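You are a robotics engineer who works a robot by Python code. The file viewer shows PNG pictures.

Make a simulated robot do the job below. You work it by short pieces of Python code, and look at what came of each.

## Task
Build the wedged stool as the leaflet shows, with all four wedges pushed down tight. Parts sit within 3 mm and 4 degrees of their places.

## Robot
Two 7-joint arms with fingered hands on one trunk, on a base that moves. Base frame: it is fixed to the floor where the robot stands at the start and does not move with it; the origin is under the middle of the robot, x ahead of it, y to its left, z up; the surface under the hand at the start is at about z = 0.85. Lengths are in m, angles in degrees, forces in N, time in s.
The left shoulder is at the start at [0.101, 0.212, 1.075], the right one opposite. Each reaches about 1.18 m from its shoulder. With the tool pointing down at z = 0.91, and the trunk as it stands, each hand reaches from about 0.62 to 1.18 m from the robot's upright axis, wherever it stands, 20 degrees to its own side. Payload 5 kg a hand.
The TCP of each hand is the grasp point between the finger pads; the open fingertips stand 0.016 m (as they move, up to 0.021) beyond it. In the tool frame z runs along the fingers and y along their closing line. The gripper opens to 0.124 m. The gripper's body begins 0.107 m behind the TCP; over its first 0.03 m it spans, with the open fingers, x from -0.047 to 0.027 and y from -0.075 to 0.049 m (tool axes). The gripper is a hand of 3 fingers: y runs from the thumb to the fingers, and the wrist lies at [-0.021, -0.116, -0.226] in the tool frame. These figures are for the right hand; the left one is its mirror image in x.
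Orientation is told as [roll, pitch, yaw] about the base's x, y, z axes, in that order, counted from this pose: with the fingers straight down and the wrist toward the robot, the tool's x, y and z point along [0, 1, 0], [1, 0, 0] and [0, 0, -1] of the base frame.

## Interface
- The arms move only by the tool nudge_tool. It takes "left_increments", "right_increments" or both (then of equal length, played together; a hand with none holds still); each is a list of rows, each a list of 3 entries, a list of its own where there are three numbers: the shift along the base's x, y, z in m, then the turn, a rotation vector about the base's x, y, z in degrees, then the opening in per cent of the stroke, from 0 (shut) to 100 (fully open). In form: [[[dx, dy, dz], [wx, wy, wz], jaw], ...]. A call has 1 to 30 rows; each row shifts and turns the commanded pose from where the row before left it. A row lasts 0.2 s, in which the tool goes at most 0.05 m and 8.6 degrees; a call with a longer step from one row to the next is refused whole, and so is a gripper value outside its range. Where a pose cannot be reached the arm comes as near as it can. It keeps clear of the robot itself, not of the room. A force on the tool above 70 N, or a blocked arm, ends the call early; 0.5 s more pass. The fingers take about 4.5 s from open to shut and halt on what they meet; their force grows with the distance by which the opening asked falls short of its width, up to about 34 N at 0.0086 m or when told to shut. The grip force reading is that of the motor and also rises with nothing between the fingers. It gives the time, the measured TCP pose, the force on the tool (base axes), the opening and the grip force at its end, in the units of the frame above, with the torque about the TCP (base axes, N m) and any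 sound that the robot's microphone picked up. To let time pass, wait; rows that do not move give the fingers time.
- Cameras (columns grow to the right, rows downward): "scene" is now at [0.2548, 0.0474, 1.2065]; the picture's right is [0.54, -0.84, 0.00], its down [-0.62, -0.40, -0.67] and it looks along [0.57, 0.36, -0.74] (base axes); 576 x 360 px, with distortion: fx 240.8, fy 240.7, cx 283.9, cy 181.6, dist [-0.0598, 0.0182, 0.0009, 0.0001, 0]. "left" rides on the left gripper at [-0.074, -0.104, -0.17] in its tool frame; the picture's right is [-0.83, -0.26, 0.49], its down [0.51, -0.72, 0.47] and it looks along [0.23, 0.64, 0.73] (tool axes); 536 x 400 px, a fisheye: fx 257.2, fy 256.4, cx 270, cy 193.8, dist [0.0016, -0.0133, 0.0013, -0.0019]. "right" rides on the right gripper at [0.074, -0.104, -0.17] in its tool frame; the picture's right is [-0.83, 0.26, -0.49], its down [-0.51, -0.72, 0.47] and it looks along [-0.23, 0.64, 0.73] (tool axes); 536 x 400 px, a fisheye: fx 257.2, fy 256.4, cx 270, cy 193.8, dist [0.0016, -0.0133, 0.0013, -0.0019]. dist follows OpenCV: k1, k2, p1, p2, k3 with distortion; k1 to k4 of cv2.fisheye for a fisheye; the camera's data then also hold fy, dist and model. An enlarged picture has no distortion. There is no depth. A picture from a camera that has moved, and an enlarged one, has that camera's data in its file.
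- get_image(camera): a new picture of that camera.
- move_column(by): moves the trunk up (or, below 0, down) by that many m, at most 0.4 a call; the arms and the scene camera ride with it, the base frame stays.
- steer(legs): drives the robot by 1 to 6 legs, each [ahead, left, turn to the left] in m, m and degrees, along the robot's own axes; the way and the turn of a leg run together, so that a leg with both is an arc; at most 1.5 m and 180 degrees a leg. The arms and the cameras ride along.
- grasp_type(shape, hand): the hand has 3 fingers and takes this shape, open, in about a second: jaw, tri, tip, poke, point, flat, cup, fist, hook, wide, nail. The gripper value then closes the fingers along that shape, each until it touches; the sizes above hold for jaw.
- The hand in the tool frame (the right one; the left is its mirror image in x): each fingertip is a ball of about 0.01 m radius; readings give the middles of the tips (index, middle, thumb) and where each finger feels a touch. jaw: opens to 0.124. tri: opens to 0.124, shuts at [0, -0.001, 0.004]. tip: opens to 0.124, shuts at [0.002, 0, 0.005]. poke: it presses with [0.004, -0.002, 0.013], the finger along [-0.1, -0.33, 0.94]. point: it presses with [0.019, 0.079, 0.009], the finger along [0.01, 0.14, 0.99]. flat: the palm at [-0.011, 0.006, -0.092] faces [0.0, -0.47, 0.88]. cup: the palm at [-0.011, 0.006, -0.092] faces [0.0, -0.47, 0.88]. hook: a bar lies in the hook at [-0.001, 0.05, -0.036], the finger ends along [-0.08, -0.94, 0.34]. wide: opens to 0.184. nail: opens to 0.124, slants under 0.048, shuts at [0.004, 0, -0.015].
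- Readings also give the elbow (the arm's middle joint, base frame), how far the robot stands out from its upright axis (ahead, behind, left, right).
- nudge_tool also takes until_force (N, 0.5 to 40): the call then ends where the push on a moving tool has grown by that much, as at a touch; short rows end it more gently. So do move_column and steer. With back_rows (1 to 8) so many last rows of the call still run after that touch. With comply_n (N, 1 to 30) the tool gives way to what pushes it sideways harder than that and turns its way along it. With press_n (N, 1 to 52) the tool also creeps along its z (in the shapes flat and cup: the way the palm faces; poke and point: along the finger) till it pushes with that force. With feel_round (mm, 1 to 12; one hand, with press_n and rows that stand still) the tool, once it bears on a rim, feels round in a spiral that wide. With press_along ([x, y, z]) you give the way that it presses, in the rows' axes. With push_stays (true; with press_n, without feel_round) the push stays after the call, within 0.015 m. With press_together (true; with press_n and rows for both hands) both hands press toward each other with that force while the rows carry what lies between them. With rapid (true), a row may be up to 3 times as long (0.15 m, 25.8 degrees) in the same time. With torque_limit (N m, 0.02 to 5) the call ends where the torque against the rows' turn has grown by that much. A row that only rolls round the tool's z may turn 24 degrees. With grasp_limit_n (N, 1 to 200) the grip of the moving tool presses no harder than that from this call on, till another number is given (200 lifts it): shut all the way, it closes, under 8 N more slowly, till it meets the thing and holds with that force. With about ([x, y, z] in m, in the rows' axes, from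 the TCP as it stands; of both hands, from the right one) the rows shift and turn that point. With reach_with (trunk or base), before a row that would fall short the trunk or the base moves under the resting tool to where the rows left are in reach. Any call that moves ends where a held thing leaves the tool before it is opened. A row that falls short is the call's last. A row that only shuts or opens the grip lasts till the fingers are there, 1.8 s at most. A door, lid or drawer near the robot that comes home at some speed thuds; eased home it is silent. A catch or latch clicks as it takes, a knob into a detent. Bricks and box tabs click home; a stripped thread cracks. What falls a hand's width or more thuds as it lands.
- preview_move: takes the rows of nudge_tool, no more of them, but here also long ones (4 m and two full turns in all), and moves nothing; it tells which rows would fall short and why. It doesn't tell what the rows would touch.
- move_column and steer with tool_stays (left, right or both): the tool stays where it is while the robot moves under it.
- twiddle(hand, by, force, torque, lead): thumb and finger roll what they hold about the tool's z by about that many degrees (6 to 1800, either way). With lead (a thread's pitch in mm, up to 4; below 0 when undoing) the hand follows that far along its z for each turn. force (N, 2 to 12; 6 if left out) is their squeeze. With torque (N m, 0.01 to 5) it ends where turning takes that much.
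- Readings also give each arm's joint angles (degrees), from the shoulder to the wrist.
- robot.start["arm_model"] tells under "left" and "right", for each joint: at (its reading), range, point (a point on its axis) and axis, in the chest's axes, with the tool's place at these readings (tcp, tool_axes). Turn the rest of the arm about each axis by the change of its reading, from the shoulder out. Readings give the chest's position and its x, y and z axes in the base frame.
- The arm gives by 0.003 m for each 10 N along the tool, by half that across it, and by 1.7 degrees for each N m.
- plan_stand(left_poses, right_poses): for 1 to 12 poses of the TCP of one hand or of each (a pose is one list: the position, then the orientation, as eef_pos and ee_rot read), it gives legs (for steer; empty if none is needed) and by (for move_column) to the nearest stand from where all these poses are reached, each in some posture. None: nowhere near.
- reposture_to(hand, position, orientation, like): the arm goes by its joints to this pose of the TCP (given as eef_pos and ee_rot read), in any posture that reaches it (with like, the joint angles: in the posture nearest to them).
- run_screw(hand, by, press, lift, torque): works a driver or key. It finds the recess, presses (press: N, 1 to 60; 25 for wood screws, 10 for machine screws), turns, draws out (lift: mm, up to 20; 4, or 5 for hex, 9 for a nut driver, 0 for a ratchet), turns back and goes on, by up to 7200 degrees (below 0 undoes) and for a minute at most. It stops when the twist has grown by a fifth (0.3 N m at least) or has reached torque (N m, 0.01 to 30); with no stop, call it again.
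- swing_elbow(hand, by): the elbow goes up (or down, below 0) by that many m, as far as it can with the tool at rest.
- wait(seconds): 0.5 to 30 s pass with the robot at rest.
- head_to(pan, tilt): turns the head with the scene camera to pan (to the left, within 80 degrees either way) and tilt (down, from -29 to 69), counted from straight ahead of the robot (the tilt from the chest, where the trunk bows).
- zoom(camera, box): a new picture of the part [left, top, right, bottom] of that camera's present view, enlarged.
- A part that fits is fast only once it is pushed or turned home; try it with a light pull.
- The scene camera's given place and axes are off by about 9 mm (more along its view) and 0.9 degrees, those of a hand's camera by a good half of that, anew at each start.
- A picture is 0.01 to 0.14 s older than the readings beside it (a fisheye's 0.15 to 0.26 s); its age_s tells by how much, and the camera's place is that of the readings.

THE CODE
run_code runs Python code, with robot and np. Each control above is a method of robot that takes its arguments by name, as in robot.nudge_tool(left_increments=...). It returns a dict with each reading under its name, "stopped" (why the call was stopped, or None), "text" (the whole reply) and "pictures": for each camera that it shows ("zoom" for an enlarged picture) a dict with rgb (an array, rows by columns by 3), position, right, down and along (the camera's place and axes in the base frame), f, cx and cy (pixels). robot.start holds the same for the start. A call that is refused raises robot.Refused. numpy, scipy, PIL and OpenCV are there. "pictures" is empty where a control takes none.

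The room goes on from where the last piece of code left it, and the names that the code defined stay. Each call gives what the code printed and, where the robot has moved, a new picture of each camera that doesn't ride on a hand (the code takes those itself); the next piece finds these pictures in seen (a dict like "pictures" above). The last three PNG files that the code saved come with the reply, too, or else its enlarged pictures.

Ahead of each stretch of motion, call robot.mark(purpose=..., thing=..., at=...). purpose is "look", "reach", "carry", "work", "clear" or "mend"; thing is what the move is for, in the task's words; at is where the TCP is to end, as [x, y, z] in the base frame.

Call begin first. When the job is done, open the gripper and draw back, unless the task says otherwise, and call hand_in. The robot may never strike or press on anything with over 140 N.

Request:
begin()

```text
The code runs in /workdir/runs/start0.
time_s: 0.0
left_eef_pos: [0.5044, 0.6386, 1.1085]
left_ee_rot: [0.1, 0.1, -0.1]
left_contact_force: [-0.2, -0.4, 0.5]
left_moment: [0.03, -0.01, -0.01]
left_finger_gap: 0.1237
left_gripper_force: 0.0
left_shape: jaw
left_fingertips: [[-0.0086, 0.0716, 0.004], [0.016, 0.0712, 0.0053], [-0.0007, -0.0715, 0.0017]]
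left_joint angles: [32.6, 75.7, 54.9, 109.3, 83.9, -105.6, 7.8]
left_elbow: [0.1175, 0.6832, 0.9835]
right_eef_pos: [0.6464, 0.0786, 1.1618]
right_ee_rot: [0.0, 0.0, 0.0]
right_contact_force: [-0.8, 0.3, 0.3]
right_moment: [-0.02, -0.02, -0.03]
right_finger_gap: 0.1237
right_gripper_force: 0.1
right_shape: jaw
right_fingertips: [[0.0094, 0.0704, 0.004], [-0.0163, 0.0717, 0.005], [0.0, -0.0725, 0.0019]]
right_joint angles: [137.8, 18.7, -61.4, 108.8, 71.2, -115.2, 79.6]
right_elbow: [0.5533, -0.3369, 1.1825]
trunk travel left (down, up): [-0.264, 0.3]
robot x, y, heading: [-0.0009, -0.0015, -0.0]
stands out: [0.742, 0.299, 0.769, 0.419]
chest position: [0.0852, -0.0007, 1.0868]
chest axes: [[0.8018, 0.0, -0.5976], [0.0, 1.0, 0.0], [0.5976, 0.0, 0.8018]]
head pan, tilt: [32.7, 47.7]
at 0 s; pictures: scene
```

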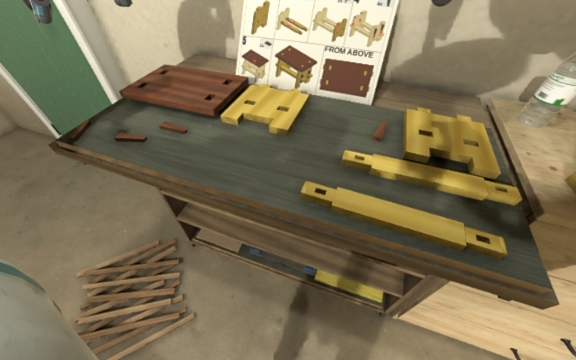

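```python
print(robot.start.keys())
print({k:v for k,v in robot.start['pictures']['scene'].items() if k!='rgb'})
r=robot.zoom(camera='scene', box=[225,0,405,112])
print(r['text'])
print({k:v for k,v in r['pictures']['zoom'].items() if k!='rgb'}, r['pictures']['zoom']['rgb'].shape)
print(robot.start['arm_model'])
```

```text
dict_keys(['stopped', 'text', 'time_s', 'left_eef_pos', 'left_ee_rot', 'left_contact_force', 'left_moment', 'left_finger_gap', 'left_gripper_force', 'left_shape', 'left_fingertips', 'left_joint angles', 'left_elbow', 'right_eef_pos', 'right_ee_rot', 'right_contact_force', 'right_moment', 'right_finger_gap', 'right_gripper_force', 'right_shape', 'right_fingertips', 'right_joint angles', 'right_elbow', 'trunk travel left (down, up)', 'robot x, y, heading', 'stands out', 'chest position', 'chest axes', 'head pan, tilt', 'pictures', 'arm_model'])
{'position': array([0.2548, 0.0474, 1.2065]), 'right': array([ 0.5403, -0.8414,  0.    ]), 'down': array([-0.6224, -0.3997, -0.673 ]), 'along': array([ 0.5663,  0.3637, -0.7396]), 'f': 240.8, 'cx': 283.9, 'cy': 181.6, 'fy': 240.7, 'dist': array([-0.0598,  0.0182,  0.0009,  0.0001,  0.    ]), 'model': 'radial', 'age_s': 0.049}
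3.00 times; it has an f, cx and cy of its own
{'position': array([0.2548, 0.0474, 1.2065]), 'right': array([ 0.5403, -0.8414,  0.    ]), 'down': array([-0.6224, -0.3997, -0.673 ]), 'along': array([ 0.5663,  0.3637, -0.7396]), 'f': 722.7, 'cx': 190.1, 'cy': 568.7, 'age_s': 0.049} (358, 576, 3)
{'left': {'at': [32.61, 75.75, 54.92, 109.31, 83.9, -105.61, 7.78], 'range': [[-66.0, 170.0], [-23.0, 147.0], [-147.0, 147.0], [2.0, 144.0], [-164.0, 164.0], [-115.0, 115.0], [-172.0, 172.0]], 'point': [[0.02, 0.1279, 0.0], [0.02, 0.2117, 0.0], [0.039, 0.3508, -0.0298], [0.0855, 0.6826, -0.0641], [0.092, 0.6995, 0.0806], [0.0949, 0.6603, 0.3783], [0.1477, 0.6603, 0.3629]], 'axis': [[0.0, -1.0, 0.0], [0.8424, 0.0, 0.5389], [-0.1326, -0.9692, 0.2074], [0.9895, -0.1415, -0.0282], [-0.0096, 0.1303, -0.9914], [-0.038, -0.9908, -0.1299], [-0.9598, 0.0001, 0.2807]], 'slides': [False, False, False, False, False, False, False], 'tcp': [0.3225, 0.639, 0.2667], 'tool_axes': [[0.0001, 1.0, 0.0], [0.8018, -0.0001, 0.5976], [0.5976, 0.0, -0.8018]]}, 'right': {'at': [137.84, 18.74, -61.37, 108.78, 71.21, -115.16, 79.63], 'range': [[-66.0, 170.0], [-23.0, 147.0], [-147.0, 147.0], [2.0, 144.0], [-164.0, 164.0], [-115.0, 115.0], [-172.0, 172.0]], 'point': [[0.02, -0.128, 0.0], [0.02, -0.2117, 0.0], [0.1112, -0.2578, 0.1007], [0.3181, -0.3356, 0.3549], [0.2867, -0.2111, 0.4239], [0.1781, 0.0563, 0.507], [0.2309, 0.0563, 0.4915]], 'axis': [[0.0, -1.0, 0.0], [0.7413, 0.0, -0.6712], [0.6356, -0.3213, 0.702], [-0.7539, -0.4538, 0.475], [-0.3617, 0.8903, 0.2765], [0.2764, -0.1808, 0.9439], [0.9597, -0.0004, -0.2811]], 'slides': [False, False, False, False, False, False, False], 'tcp': [0.4056, 0.0776, 0.3953], 'tool_axes': [[0.0006, 1.0, 0.0006], [0.802, -0.0009, 0.5973], [0.5973, 0.0001, -0.802]]}}
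at 0 s; pictures: 002_zoom.png
```

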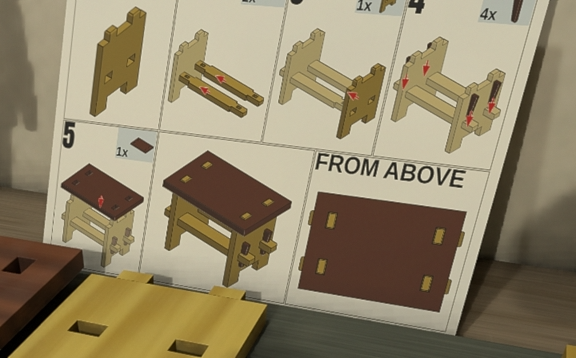

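```python
from PIL import Image
import cv2, pickle
def save(p,name,s=1):
    im=Image.fromarray(p['rgb'] if isinstance(p,dict) else p)
    if s!=1: im=im.resize((int(im.width*s),int(im.height*s)),Image.LANCZOS)
    im.save(name)
Z={}
def zm(name,box,cam='scene',s=2):
    p=robot.zoom(camera=cam,box=box)['pictures']['zoom']; Z[name]=p; save(p,name+'.png',s); return p
zm('a1',[390,95,530,185]); zm('a2',[290,135,530,275]); zm('a3',[210,70,320,140]);
```

```text
at 0 s; pictures: a1.png, a2.png, a3.png
```

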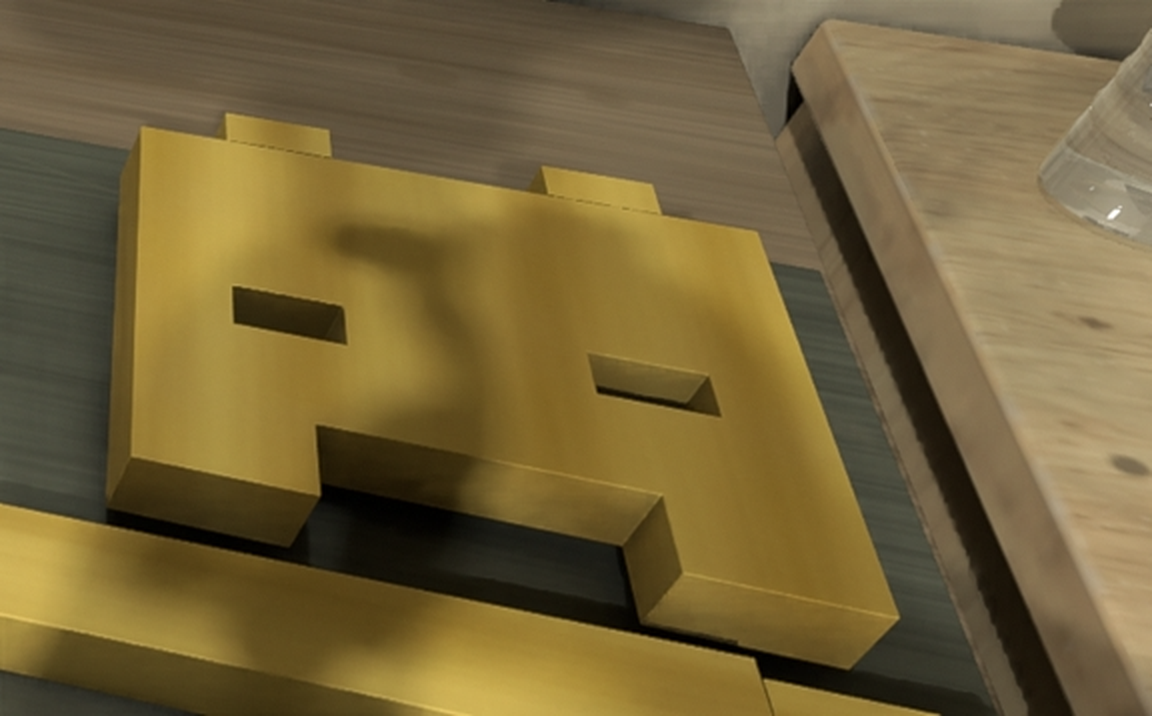

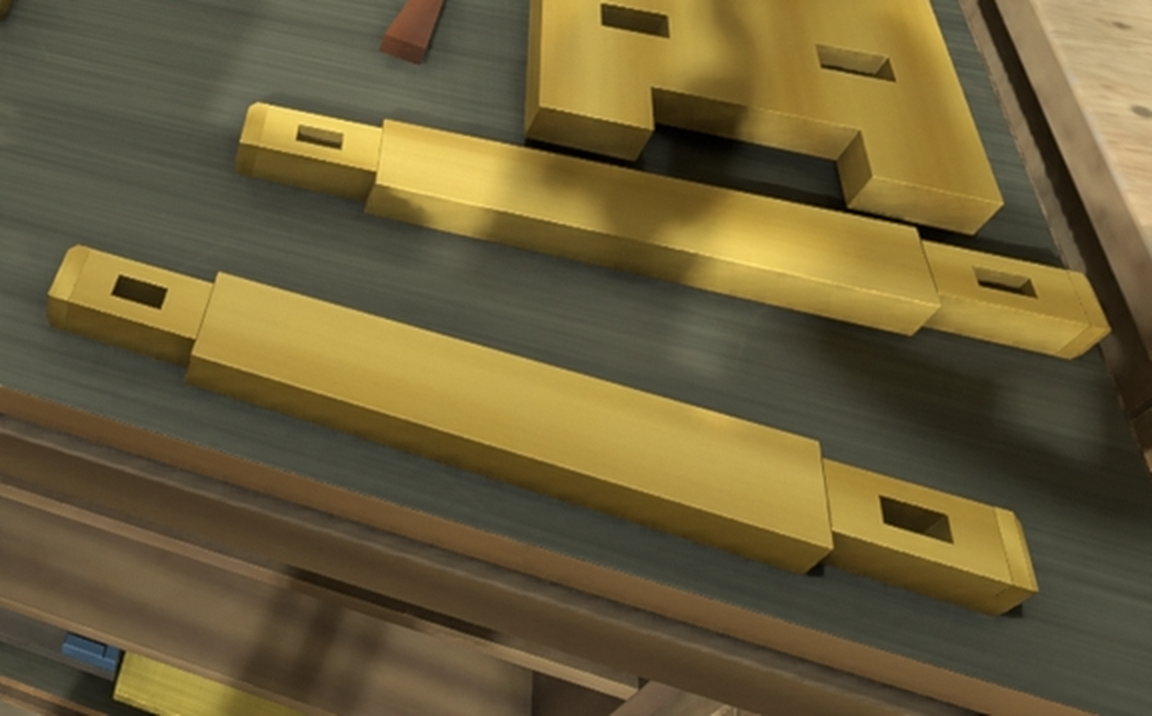

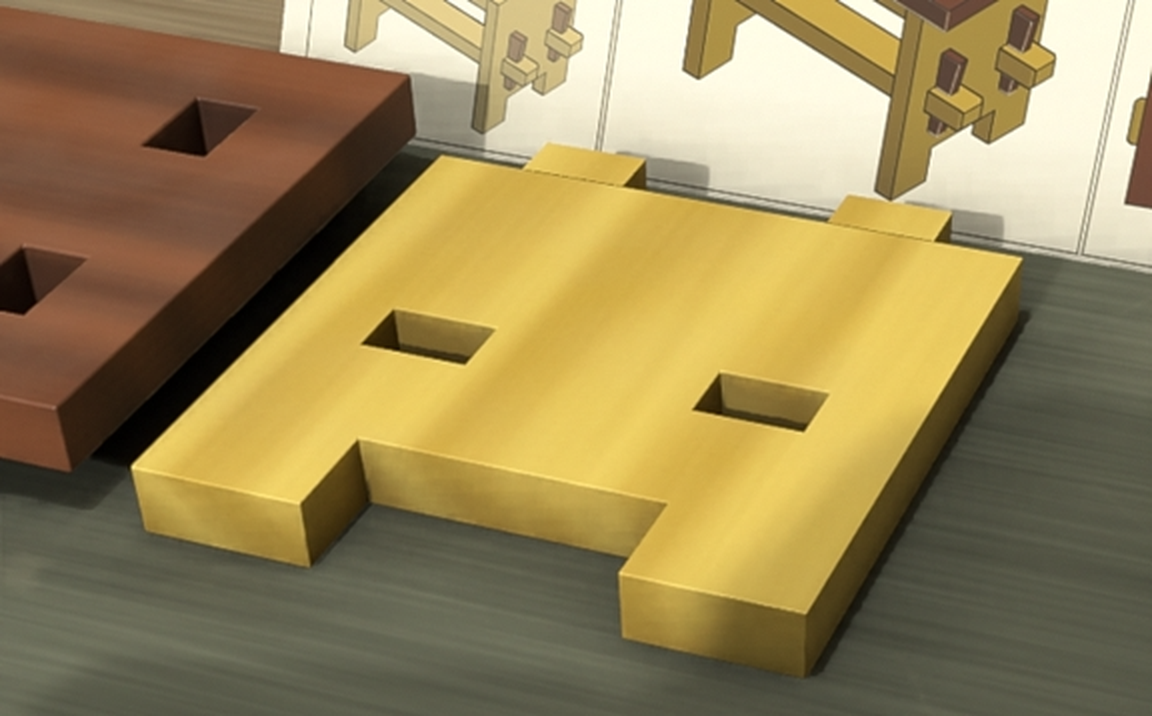

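```python
zm('a4',[110,55,260,150]); zm('a5',[50,95,200,185]);
L0=robot.get_image(camera='left')['pictures']['left']; R0=robot.get_image(camera='right')['pictures']['right']
save(np.hstack([L0['rgb'],R0['rgb']]),'hands.png',1.5)
for p in (L0,R0): print({k:v for k,v in p.items() if k!='rgb'})
```

```text
{'position': array([0.3984, 0.565 , 1.2801]), 'right': array([-0.2598, -0.8308, -0.4921]), 'down': array([-0.7228,  0.5052, -0.4714]), 'along': array([ 0.6404,  0.2332, -0.7318]), 'f': 257.2, 'cx': 270.0, 'cy': 193.8, 'fy': 256.4, 'dist': array([ 0.0016, -0.0133,  0.0013, -0.0019]), 'model': 'fisheye', 'age_s': 0.226}
{'position': array([0.5423, 0.1508, 1.3336]), 'right': array([ 0.2608, -0.8299,  0.4931]), 'down': array([-0.7226, -0.5065, -0.4704]), 'along': array([ 0.6402, -0.2337, -0.7318]), 'f': 257.2, 'cx': 270.0, 'cy': 193.8, 'fy': 256.4, 'dist': array([ 0.0016, -0.0133,  0.0013, -0.0019]), 'model': 'fisheye', 'age_s': 0.222}
at 0 s; pictures: a4.png, a5.png, hands.png
```

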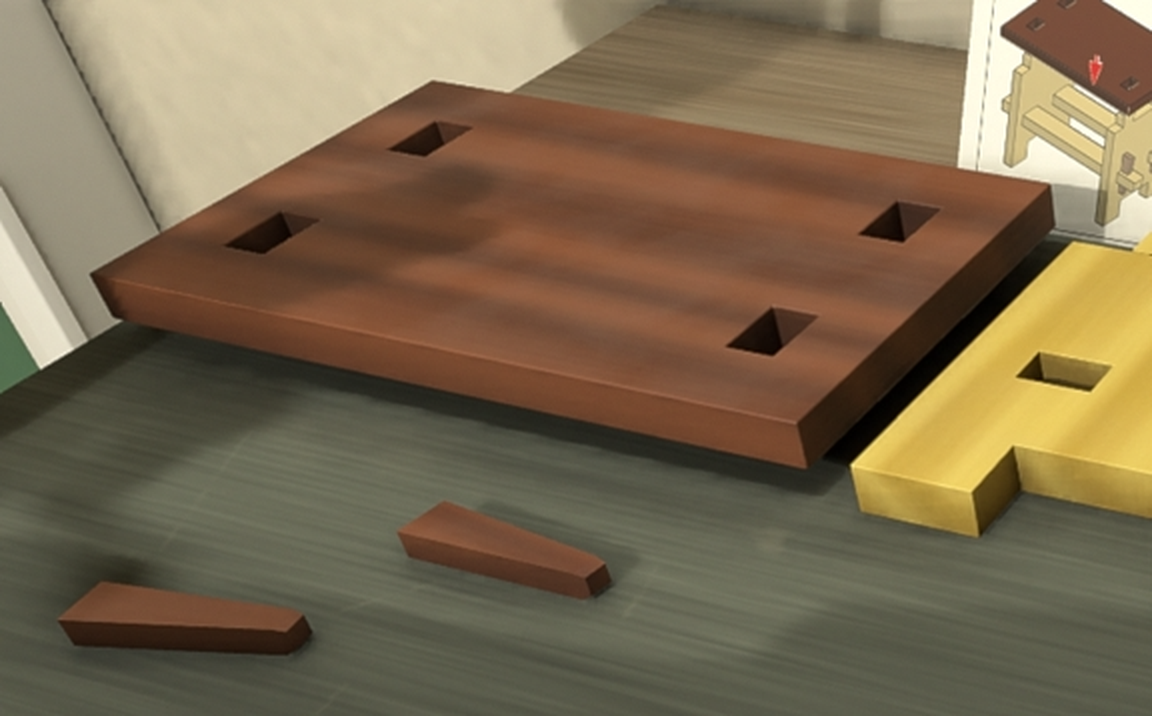

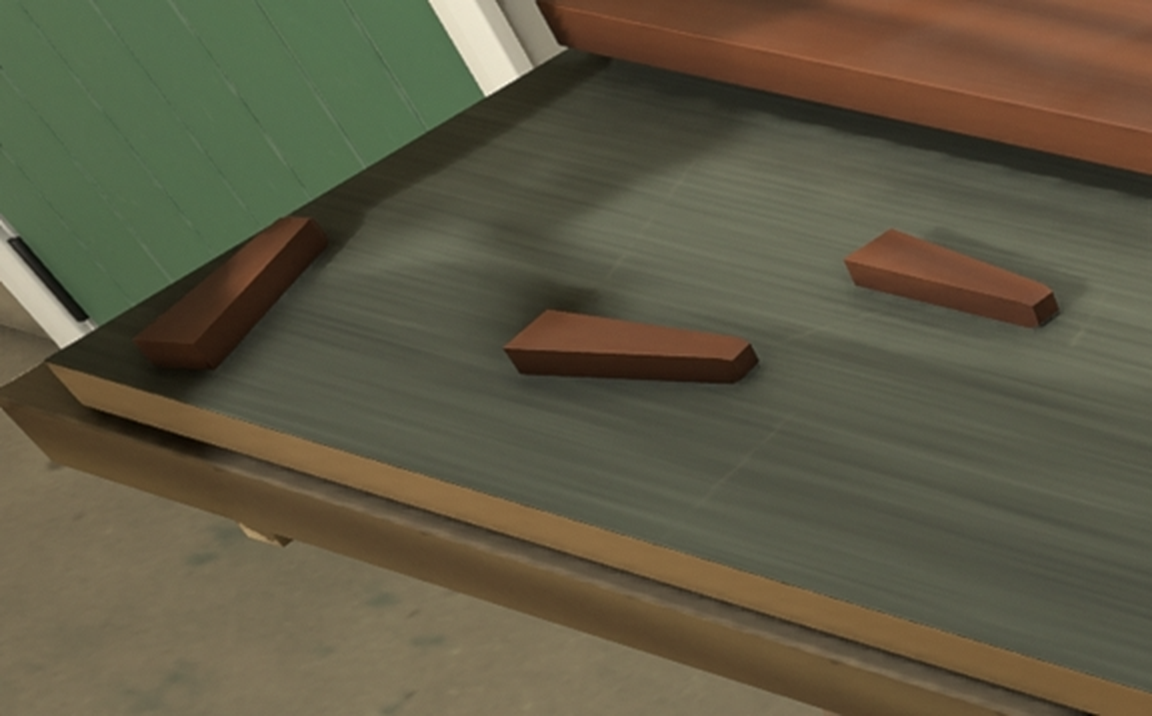

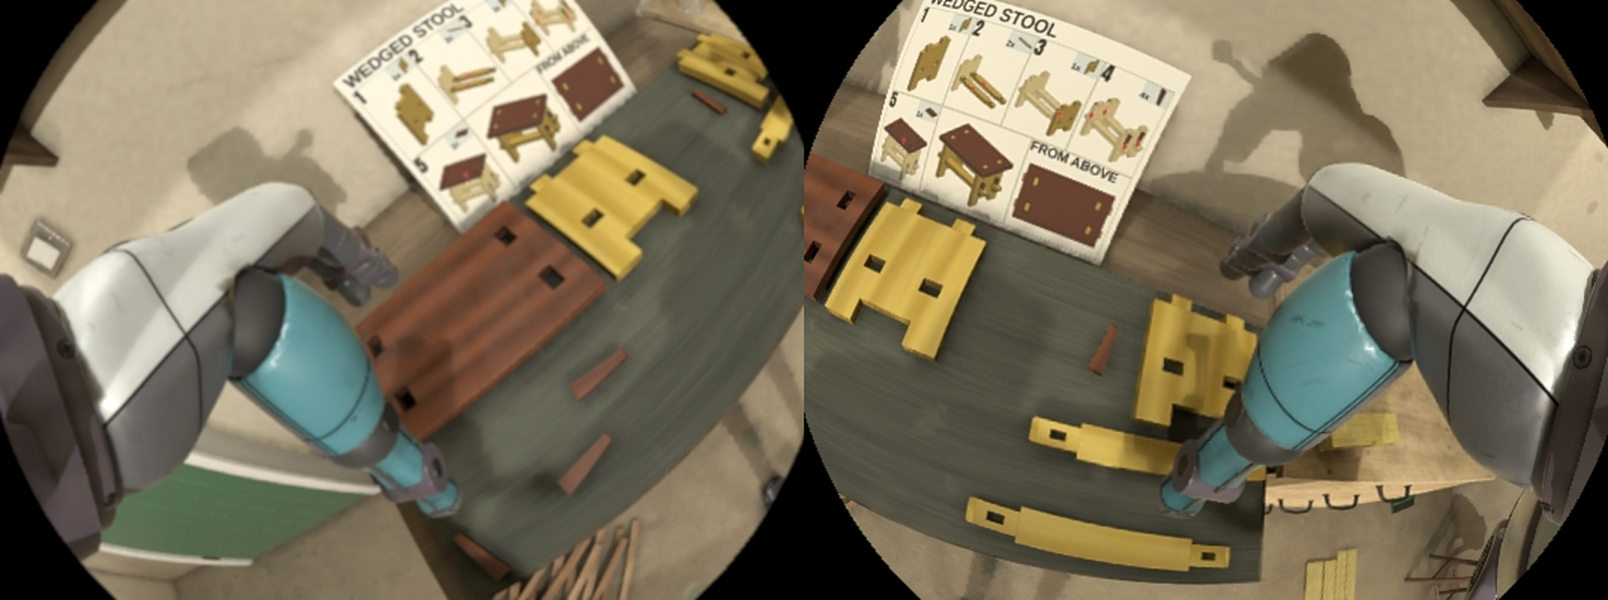

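```python
zm('l1',[40,0,270,180],'right',2); zm('l2',[235,0,325,56],'scene',2); zm('l3',[310,0,400,56],'scene',2);
```

```text
at 0 s; pictures: l1.png, l2.png, l3.png
```

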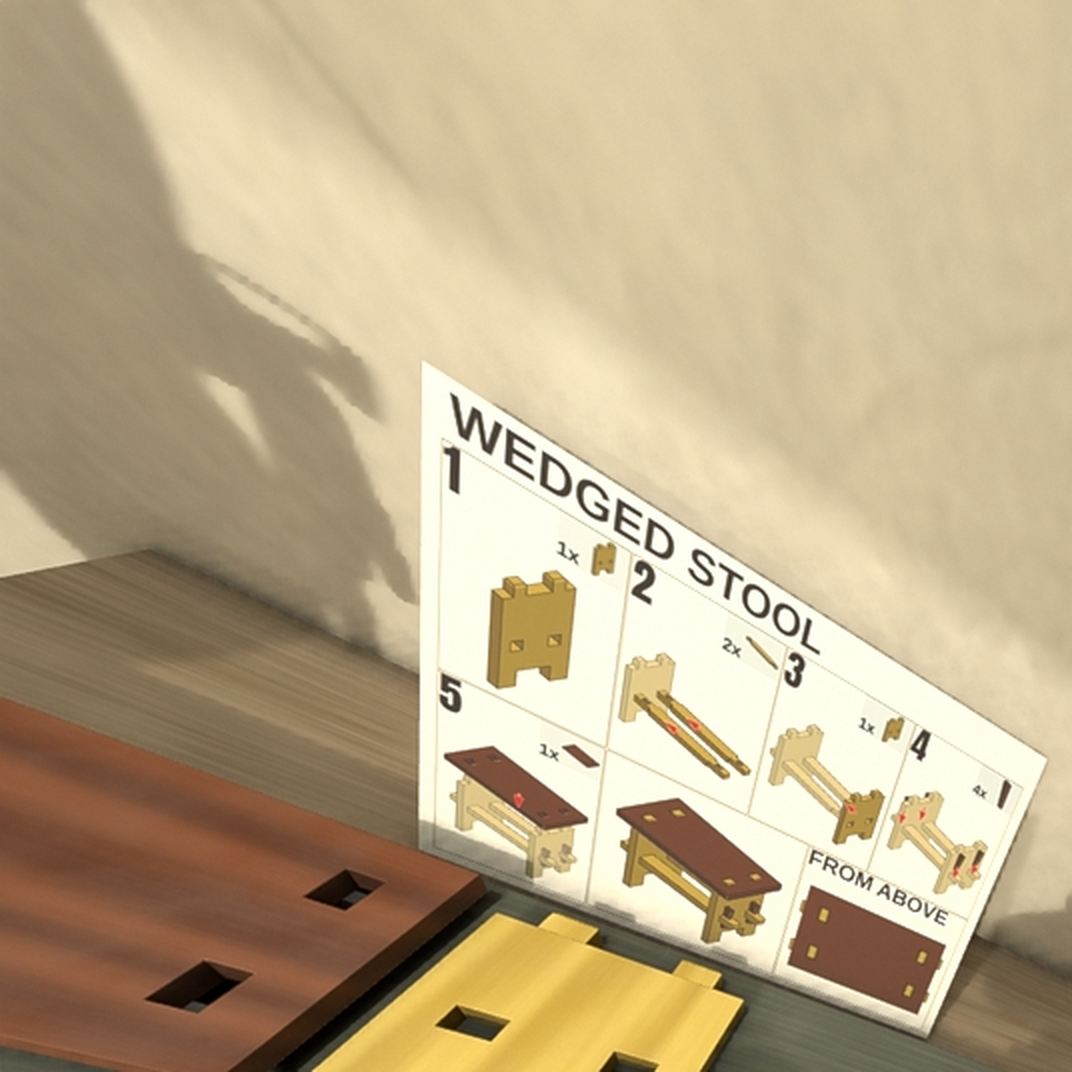

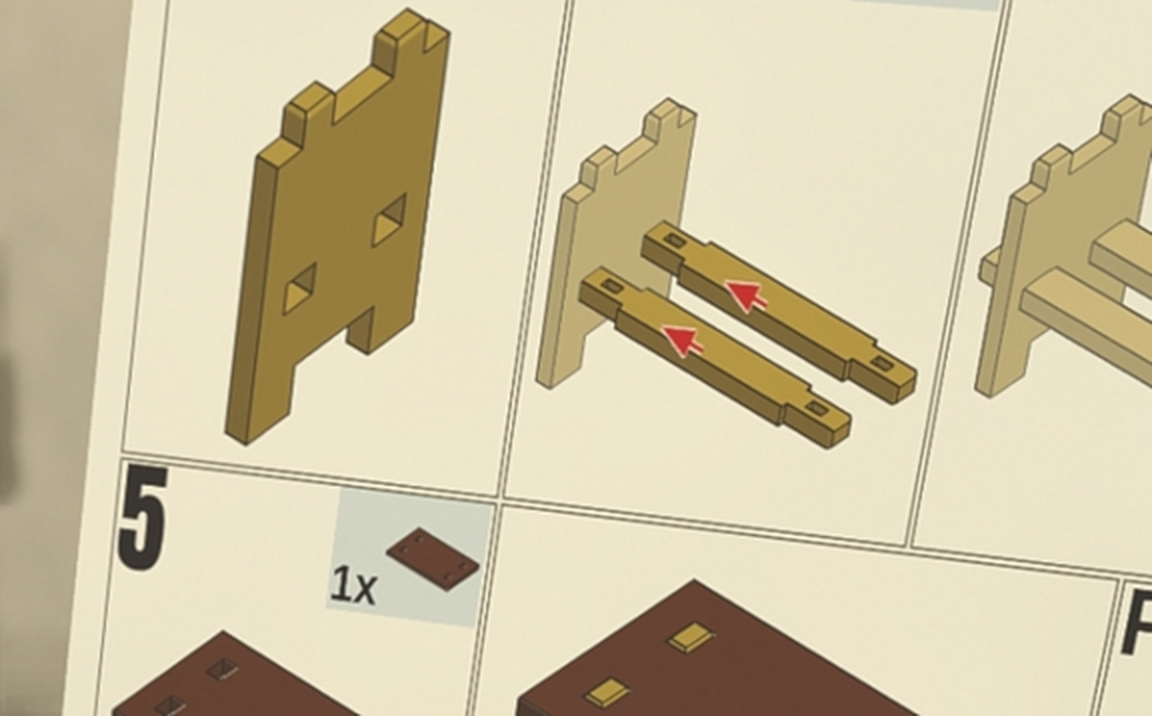

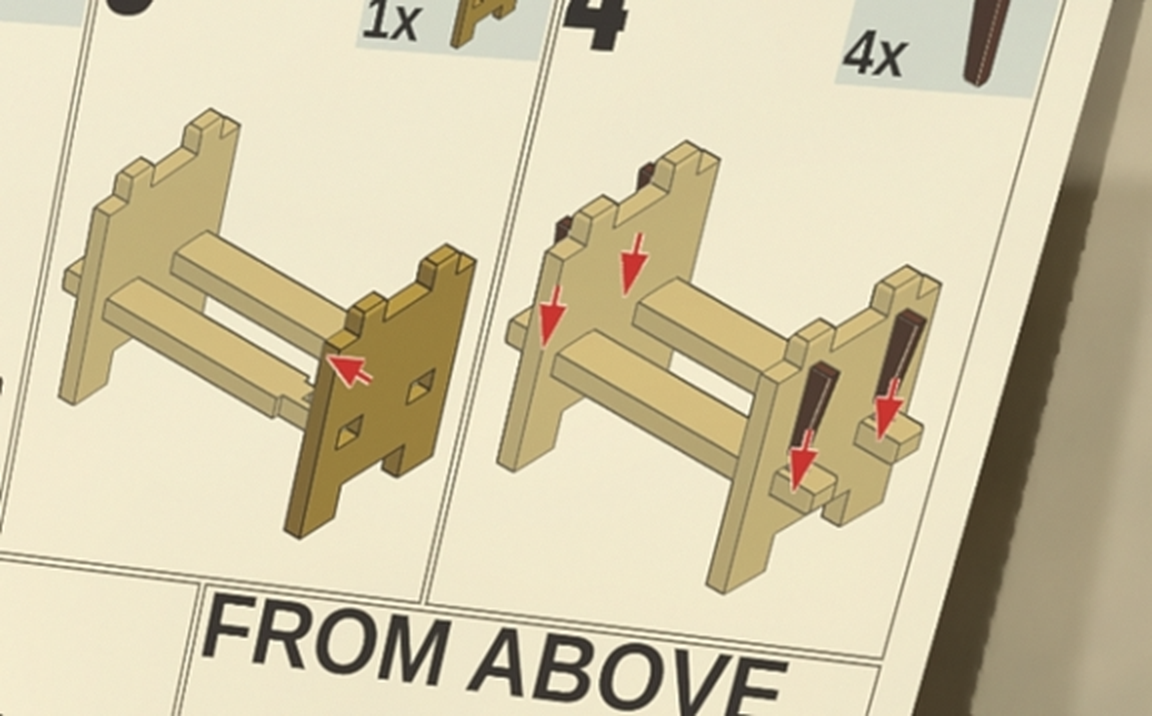

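```python
np.set_printoptions(precision=4,suppress=True,linewidth=160)
def ray(p,u,v):
    if 'model' in p and p.get('dist') is not None:
        K=np.array([[p['f'],0,p['cx']],[0,p.get('fy',p['f']),p['cy']],[0,0,1.]])
        pt=np.array([[[u,v]]],float)
        if p['model']=='fisheye': x,y=cv2.fisheye.undistortPoints(pt,K,np.array(p['dist']))[0,0]
        else: x,y=cv2.undistortPoints(pt,K,np.array(p['dist']))[0,0]
    else:
        x=(u-p['cx'])/p['f']; y=(v-p['cy'])/p['f']
    d=np.array(p['along'])+x*np.array(p['right'])+y*np.array(p['down'])
    return np.array(p['position']),d/np.linalg.norm(d)
def onz(p,u,v,z):
    o,d=ray(p,u,v); return o+d*(z-o[2])/d[2]
def proj(p,X):
    X=np.atleast_2d(X)-np.array(p['position'])
    c=np.stack([X@np.array(p['right']),X@np.array(p['down']),X@np.array(p['along'])],1)
    if 'model' in p and p.get('dist') is not None:
        K=np.array([[p['f'],0,p['cx']],[0,p.get('fy',p['f']),p['cy']],[0,0,1.]])
        if p['model']=='fisheye': return cv2.fisheye.projectPoints(c[None].astype(float),np.zeros(3),np.zeros(3),K,np.array(p['dist']))[0][0]
        return cv2.projectPoints(c.astype(float),np.zeros(3),np.zeros(3),K,np.array(p['dist']))[0][:,0]
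    return np.stack([p['cx']+p['f']*c[:,0]/c[:,2],p['cy']+p['f']*c[:,1]/c[:,2]],1)
def tri(*obs):
    A=np.zeros((3,3));b=np.zeros(3);rs=[]
    for p,u,v in obs:
        o,d=ray(p,u,v);M=np.eye(3)-np.outer(d,d);A+=M;b+=M@o;rs.append((o,M))
    X=np.linalg.solve(A,b); return X,[np.linalg.norm(M@(X-o)) for o,M in rs]
def ortho(p,z,x0,x1,y0,y1,res=0.001):
    xs=np.arange(x1,x0,-res);ys=np.arange(y1,y0,-res)
    X,Y=np.meshgrid(xs,ys,indexing='ij');P=np.stack([X.ravel(),Y.ravel(),np.full(X.size,z)],1)
    uv=proj(p,P).reshape(X.shape+(2,)).astype(np.float32)
    im=cv2.remap(p['rgb'],uv[...,0],uv[...,1],cv2.INTER_CUBIC)
    for x in np.arange(np.ceil(x0*10)/10,x1,0.1):
        r=int((x1-x)/res);cv2.line(im,(0,r),(im.shape[1],r),(0,255,255),1);cv2.putText(im,'%.1f'%x,(0,r-2),0,0.5,(255,255,255))
    for y in np.arange(np.ceil(y0*10)/10,y1,0.1):
        c=int((y1-y)/res);cv2.line(im,(c,0),(c,im.shape[0]),(0,255,255),1);cv2.putText(im,'%.1f'%y,(c+2,12),0,0.5,(255,255,255))
    return im
S0=robot.start['pictures']['scene']
save(ortho(S0,0.85,0.1,1.2,-0.3,1.1,0.00125),'o.png')
zm('b1',[220,110,480,310],'left',2); zm('b2',[0,110,130,250],'right',2);
```

```text
at 0 s; pictures: o.png, b1.png, b2.png
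```

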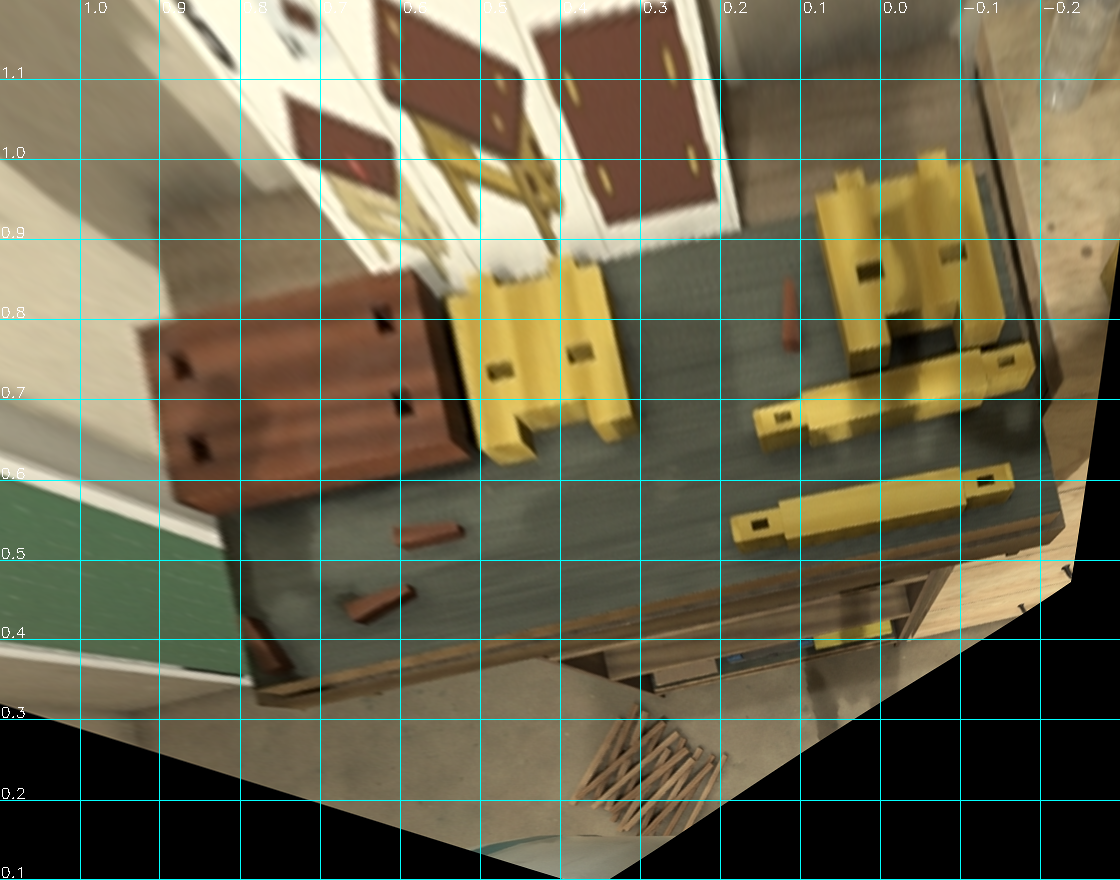

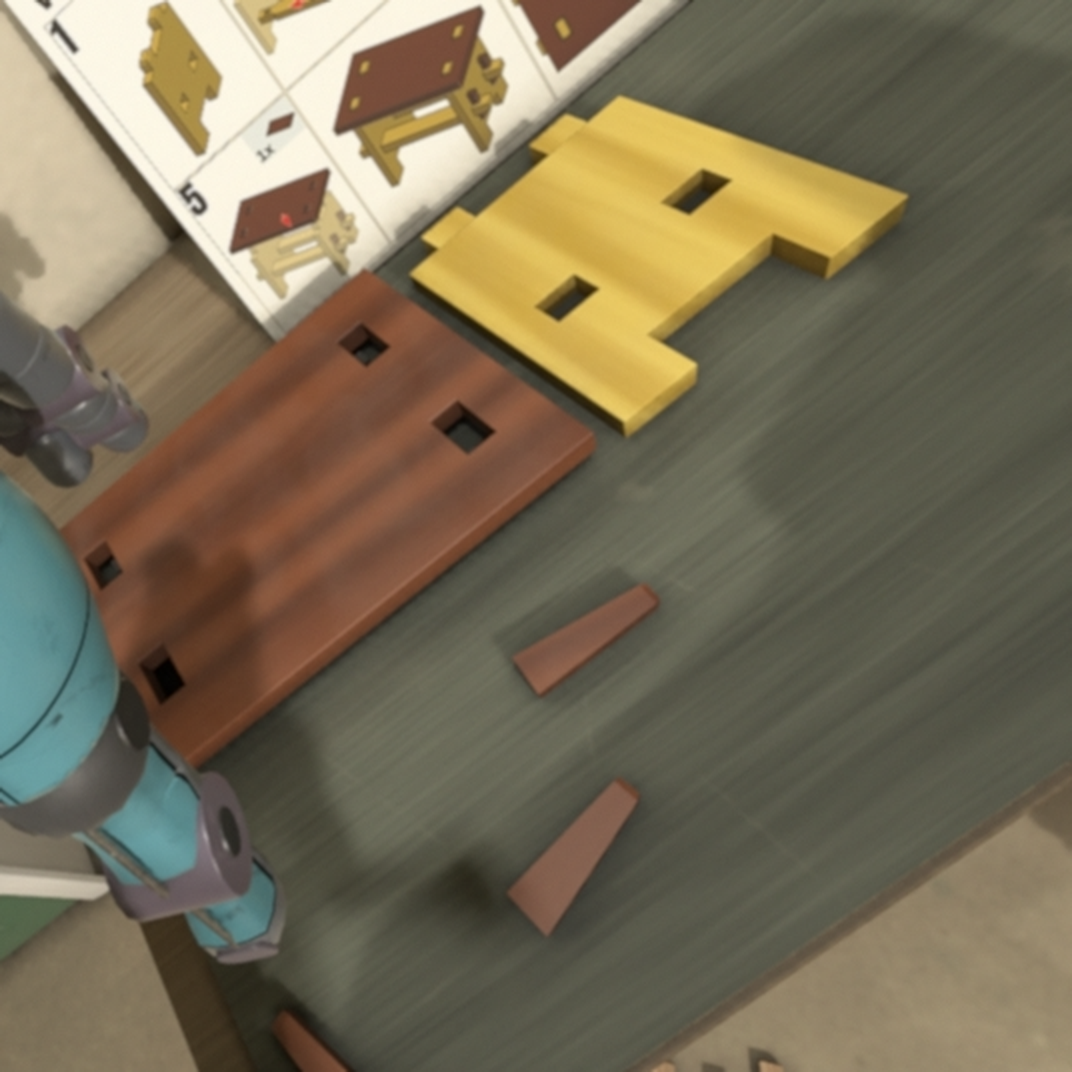

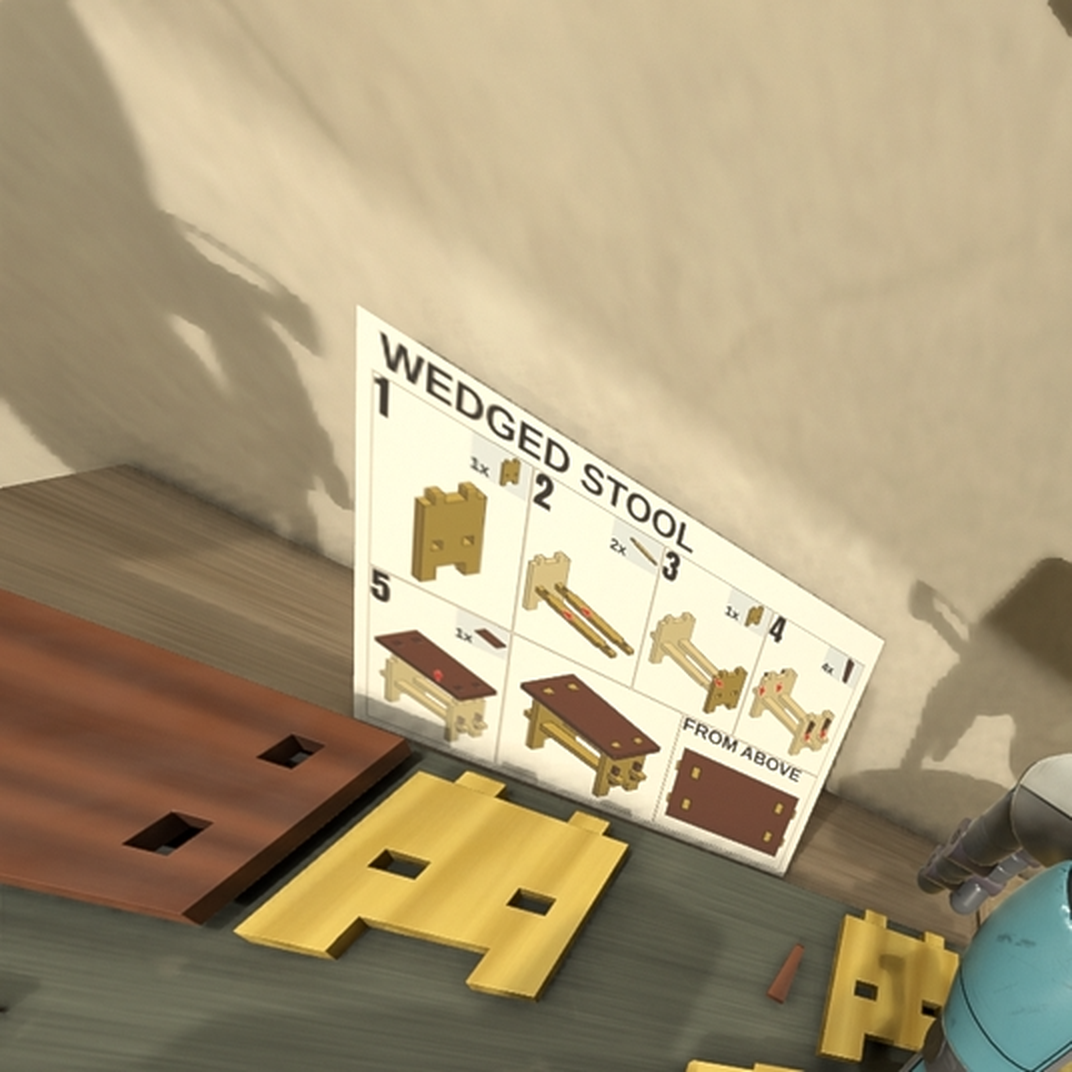

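```python
def U(n,u,v,s=2): return (Z[n],(u+.5)/s-.5,(v+.5)/s-.5)
A3=[(132,467),(301,503),(360,440),(667,502),(620,572),(808,614),(1022,258),(441,156),(397,310),(496,329),(467,364),(361,344),(722,372),(828,392),(805,431),(693,409)]
B1=[(625,421),(695,364),(651,334),(773,235),(829,260),(908,195),(619,96),(410,274),(536,307),(577,275),(599,289),(559,322),(663,202),(703,170),(731,180),(689,214)]
for a,b in zip(A3,B1):
    print(*tri(U('a3',*a),U('b1',*b)))
print('seat')
for a,b in [((797,423),(595,435)),((1049,184),(366,269))]:
    print(*tri(U('a4',*a),U('b1',*b)))
print('wedge')
for a,b in [((398,533),(541,694)),((445,502),(514,659)),((58,620),(547,936)),((102,583),(509,893))]:
    print(*tri(U('a4',*a),U('b1',*b)))
zm('c1',[170,190,320,330],'right',2); zm('c2',[100,260,300,400],'right',2);zm('c3',[400,120,490,176],'scene',2);
```

```text
[0.5973 0.4492 0.8885] [np.float64(0.00014824993290380955), np.float64(0.0001482499329037818)]
[0.6078 0.4058 0.8877] [np.float64(0.000497264455084535), np.float64(0.0004972644550844267)]
[0.6349 0.4099 0.889 ] [np.float64(0.0006132970961730637), np.float64(0.0006132970961730778)]
[0.653  0.3327 0.888 ] [np.float64(0.0014541720656528734), np.float64(0.0014541720656528895)]
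[0.6249 0.3267 0.887 ] [np.float64(0.0015619750390556738), np.float64(0.0015619750390557846)]
[0.6346 0.2815 0.8876] [np.float64(0.0009310720214570412), np.float64(0.0009310720214572364)]
[0.8    0.3173 0.8892] [np.float64(0.0007233843205084781), np.float64(0.0007233843205085978)]
[0.7625 0.4842 0.8897] [np.float64(0.00021665870157307104), np.float64(0.0002166587015732725)]
[0.6886 0.4416 0.8888] [np.float64(0.0007669242610748766), np.float64(0.0007669242610746655)]
[0.6937 0.4134 0.8892] [np.float64(0.0010699145521527434), np.float64(0.001069914552152782)]
[0.6778 0.4105 0.8881] [np.float64(0.0008422870669057889), np.float64(0.00084228706690589)]
[0.6706 0.4386 0.8889] [np.float64(0.00033369015261666517), np.float64(0.0003336901526167225)]
[0.7077 0.3529 0.8892] [np.float64(0.0010164917985053465), np.float64(0.0010164917985054577)]
[0.7137 0.3256 0.8889] [np.float64(0.0014865496000541012), np.float64(0.0014865496000544035)]
[0.6973 0.3217 0.8882] [np.float64(0.000962814365525822), np.float64(0.0009628143655260238)]
[0.6907 0.3499 0.8888] [np.float64(0.0005385871634750131), np.float64(0.0005385871634750811)]
seat
[0.5931 0.4671 0.9001] [np.float64(0.0008914295694747443), np.float64(0.0008914295694745741)]
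[0.7764 0.506  0.9021] [np.float64(0.0005724993780667686), np.float64(0.0005724993780669572)]
wedge
[0.4973 0.5564 0.8807] [np.float64(0.0010307384752277825), np.float64(0.0010307384752276571)]
[0.5169 0.5583 0.8807] [np.float64(0.0006166480743685758), np.float64(0.0006166480743685811)]
[0.4116 0.6061 0.8802] [np.float64(0.0021630828616536536), np.float64(0.0021630828616535673)]
[0.4298 0.6119 0.8806] [np.float64(0.002060723573226214), np.float64(0.002060723573226128)]
at 0 s; pictures: c1.png, c2.png, c3.png
```

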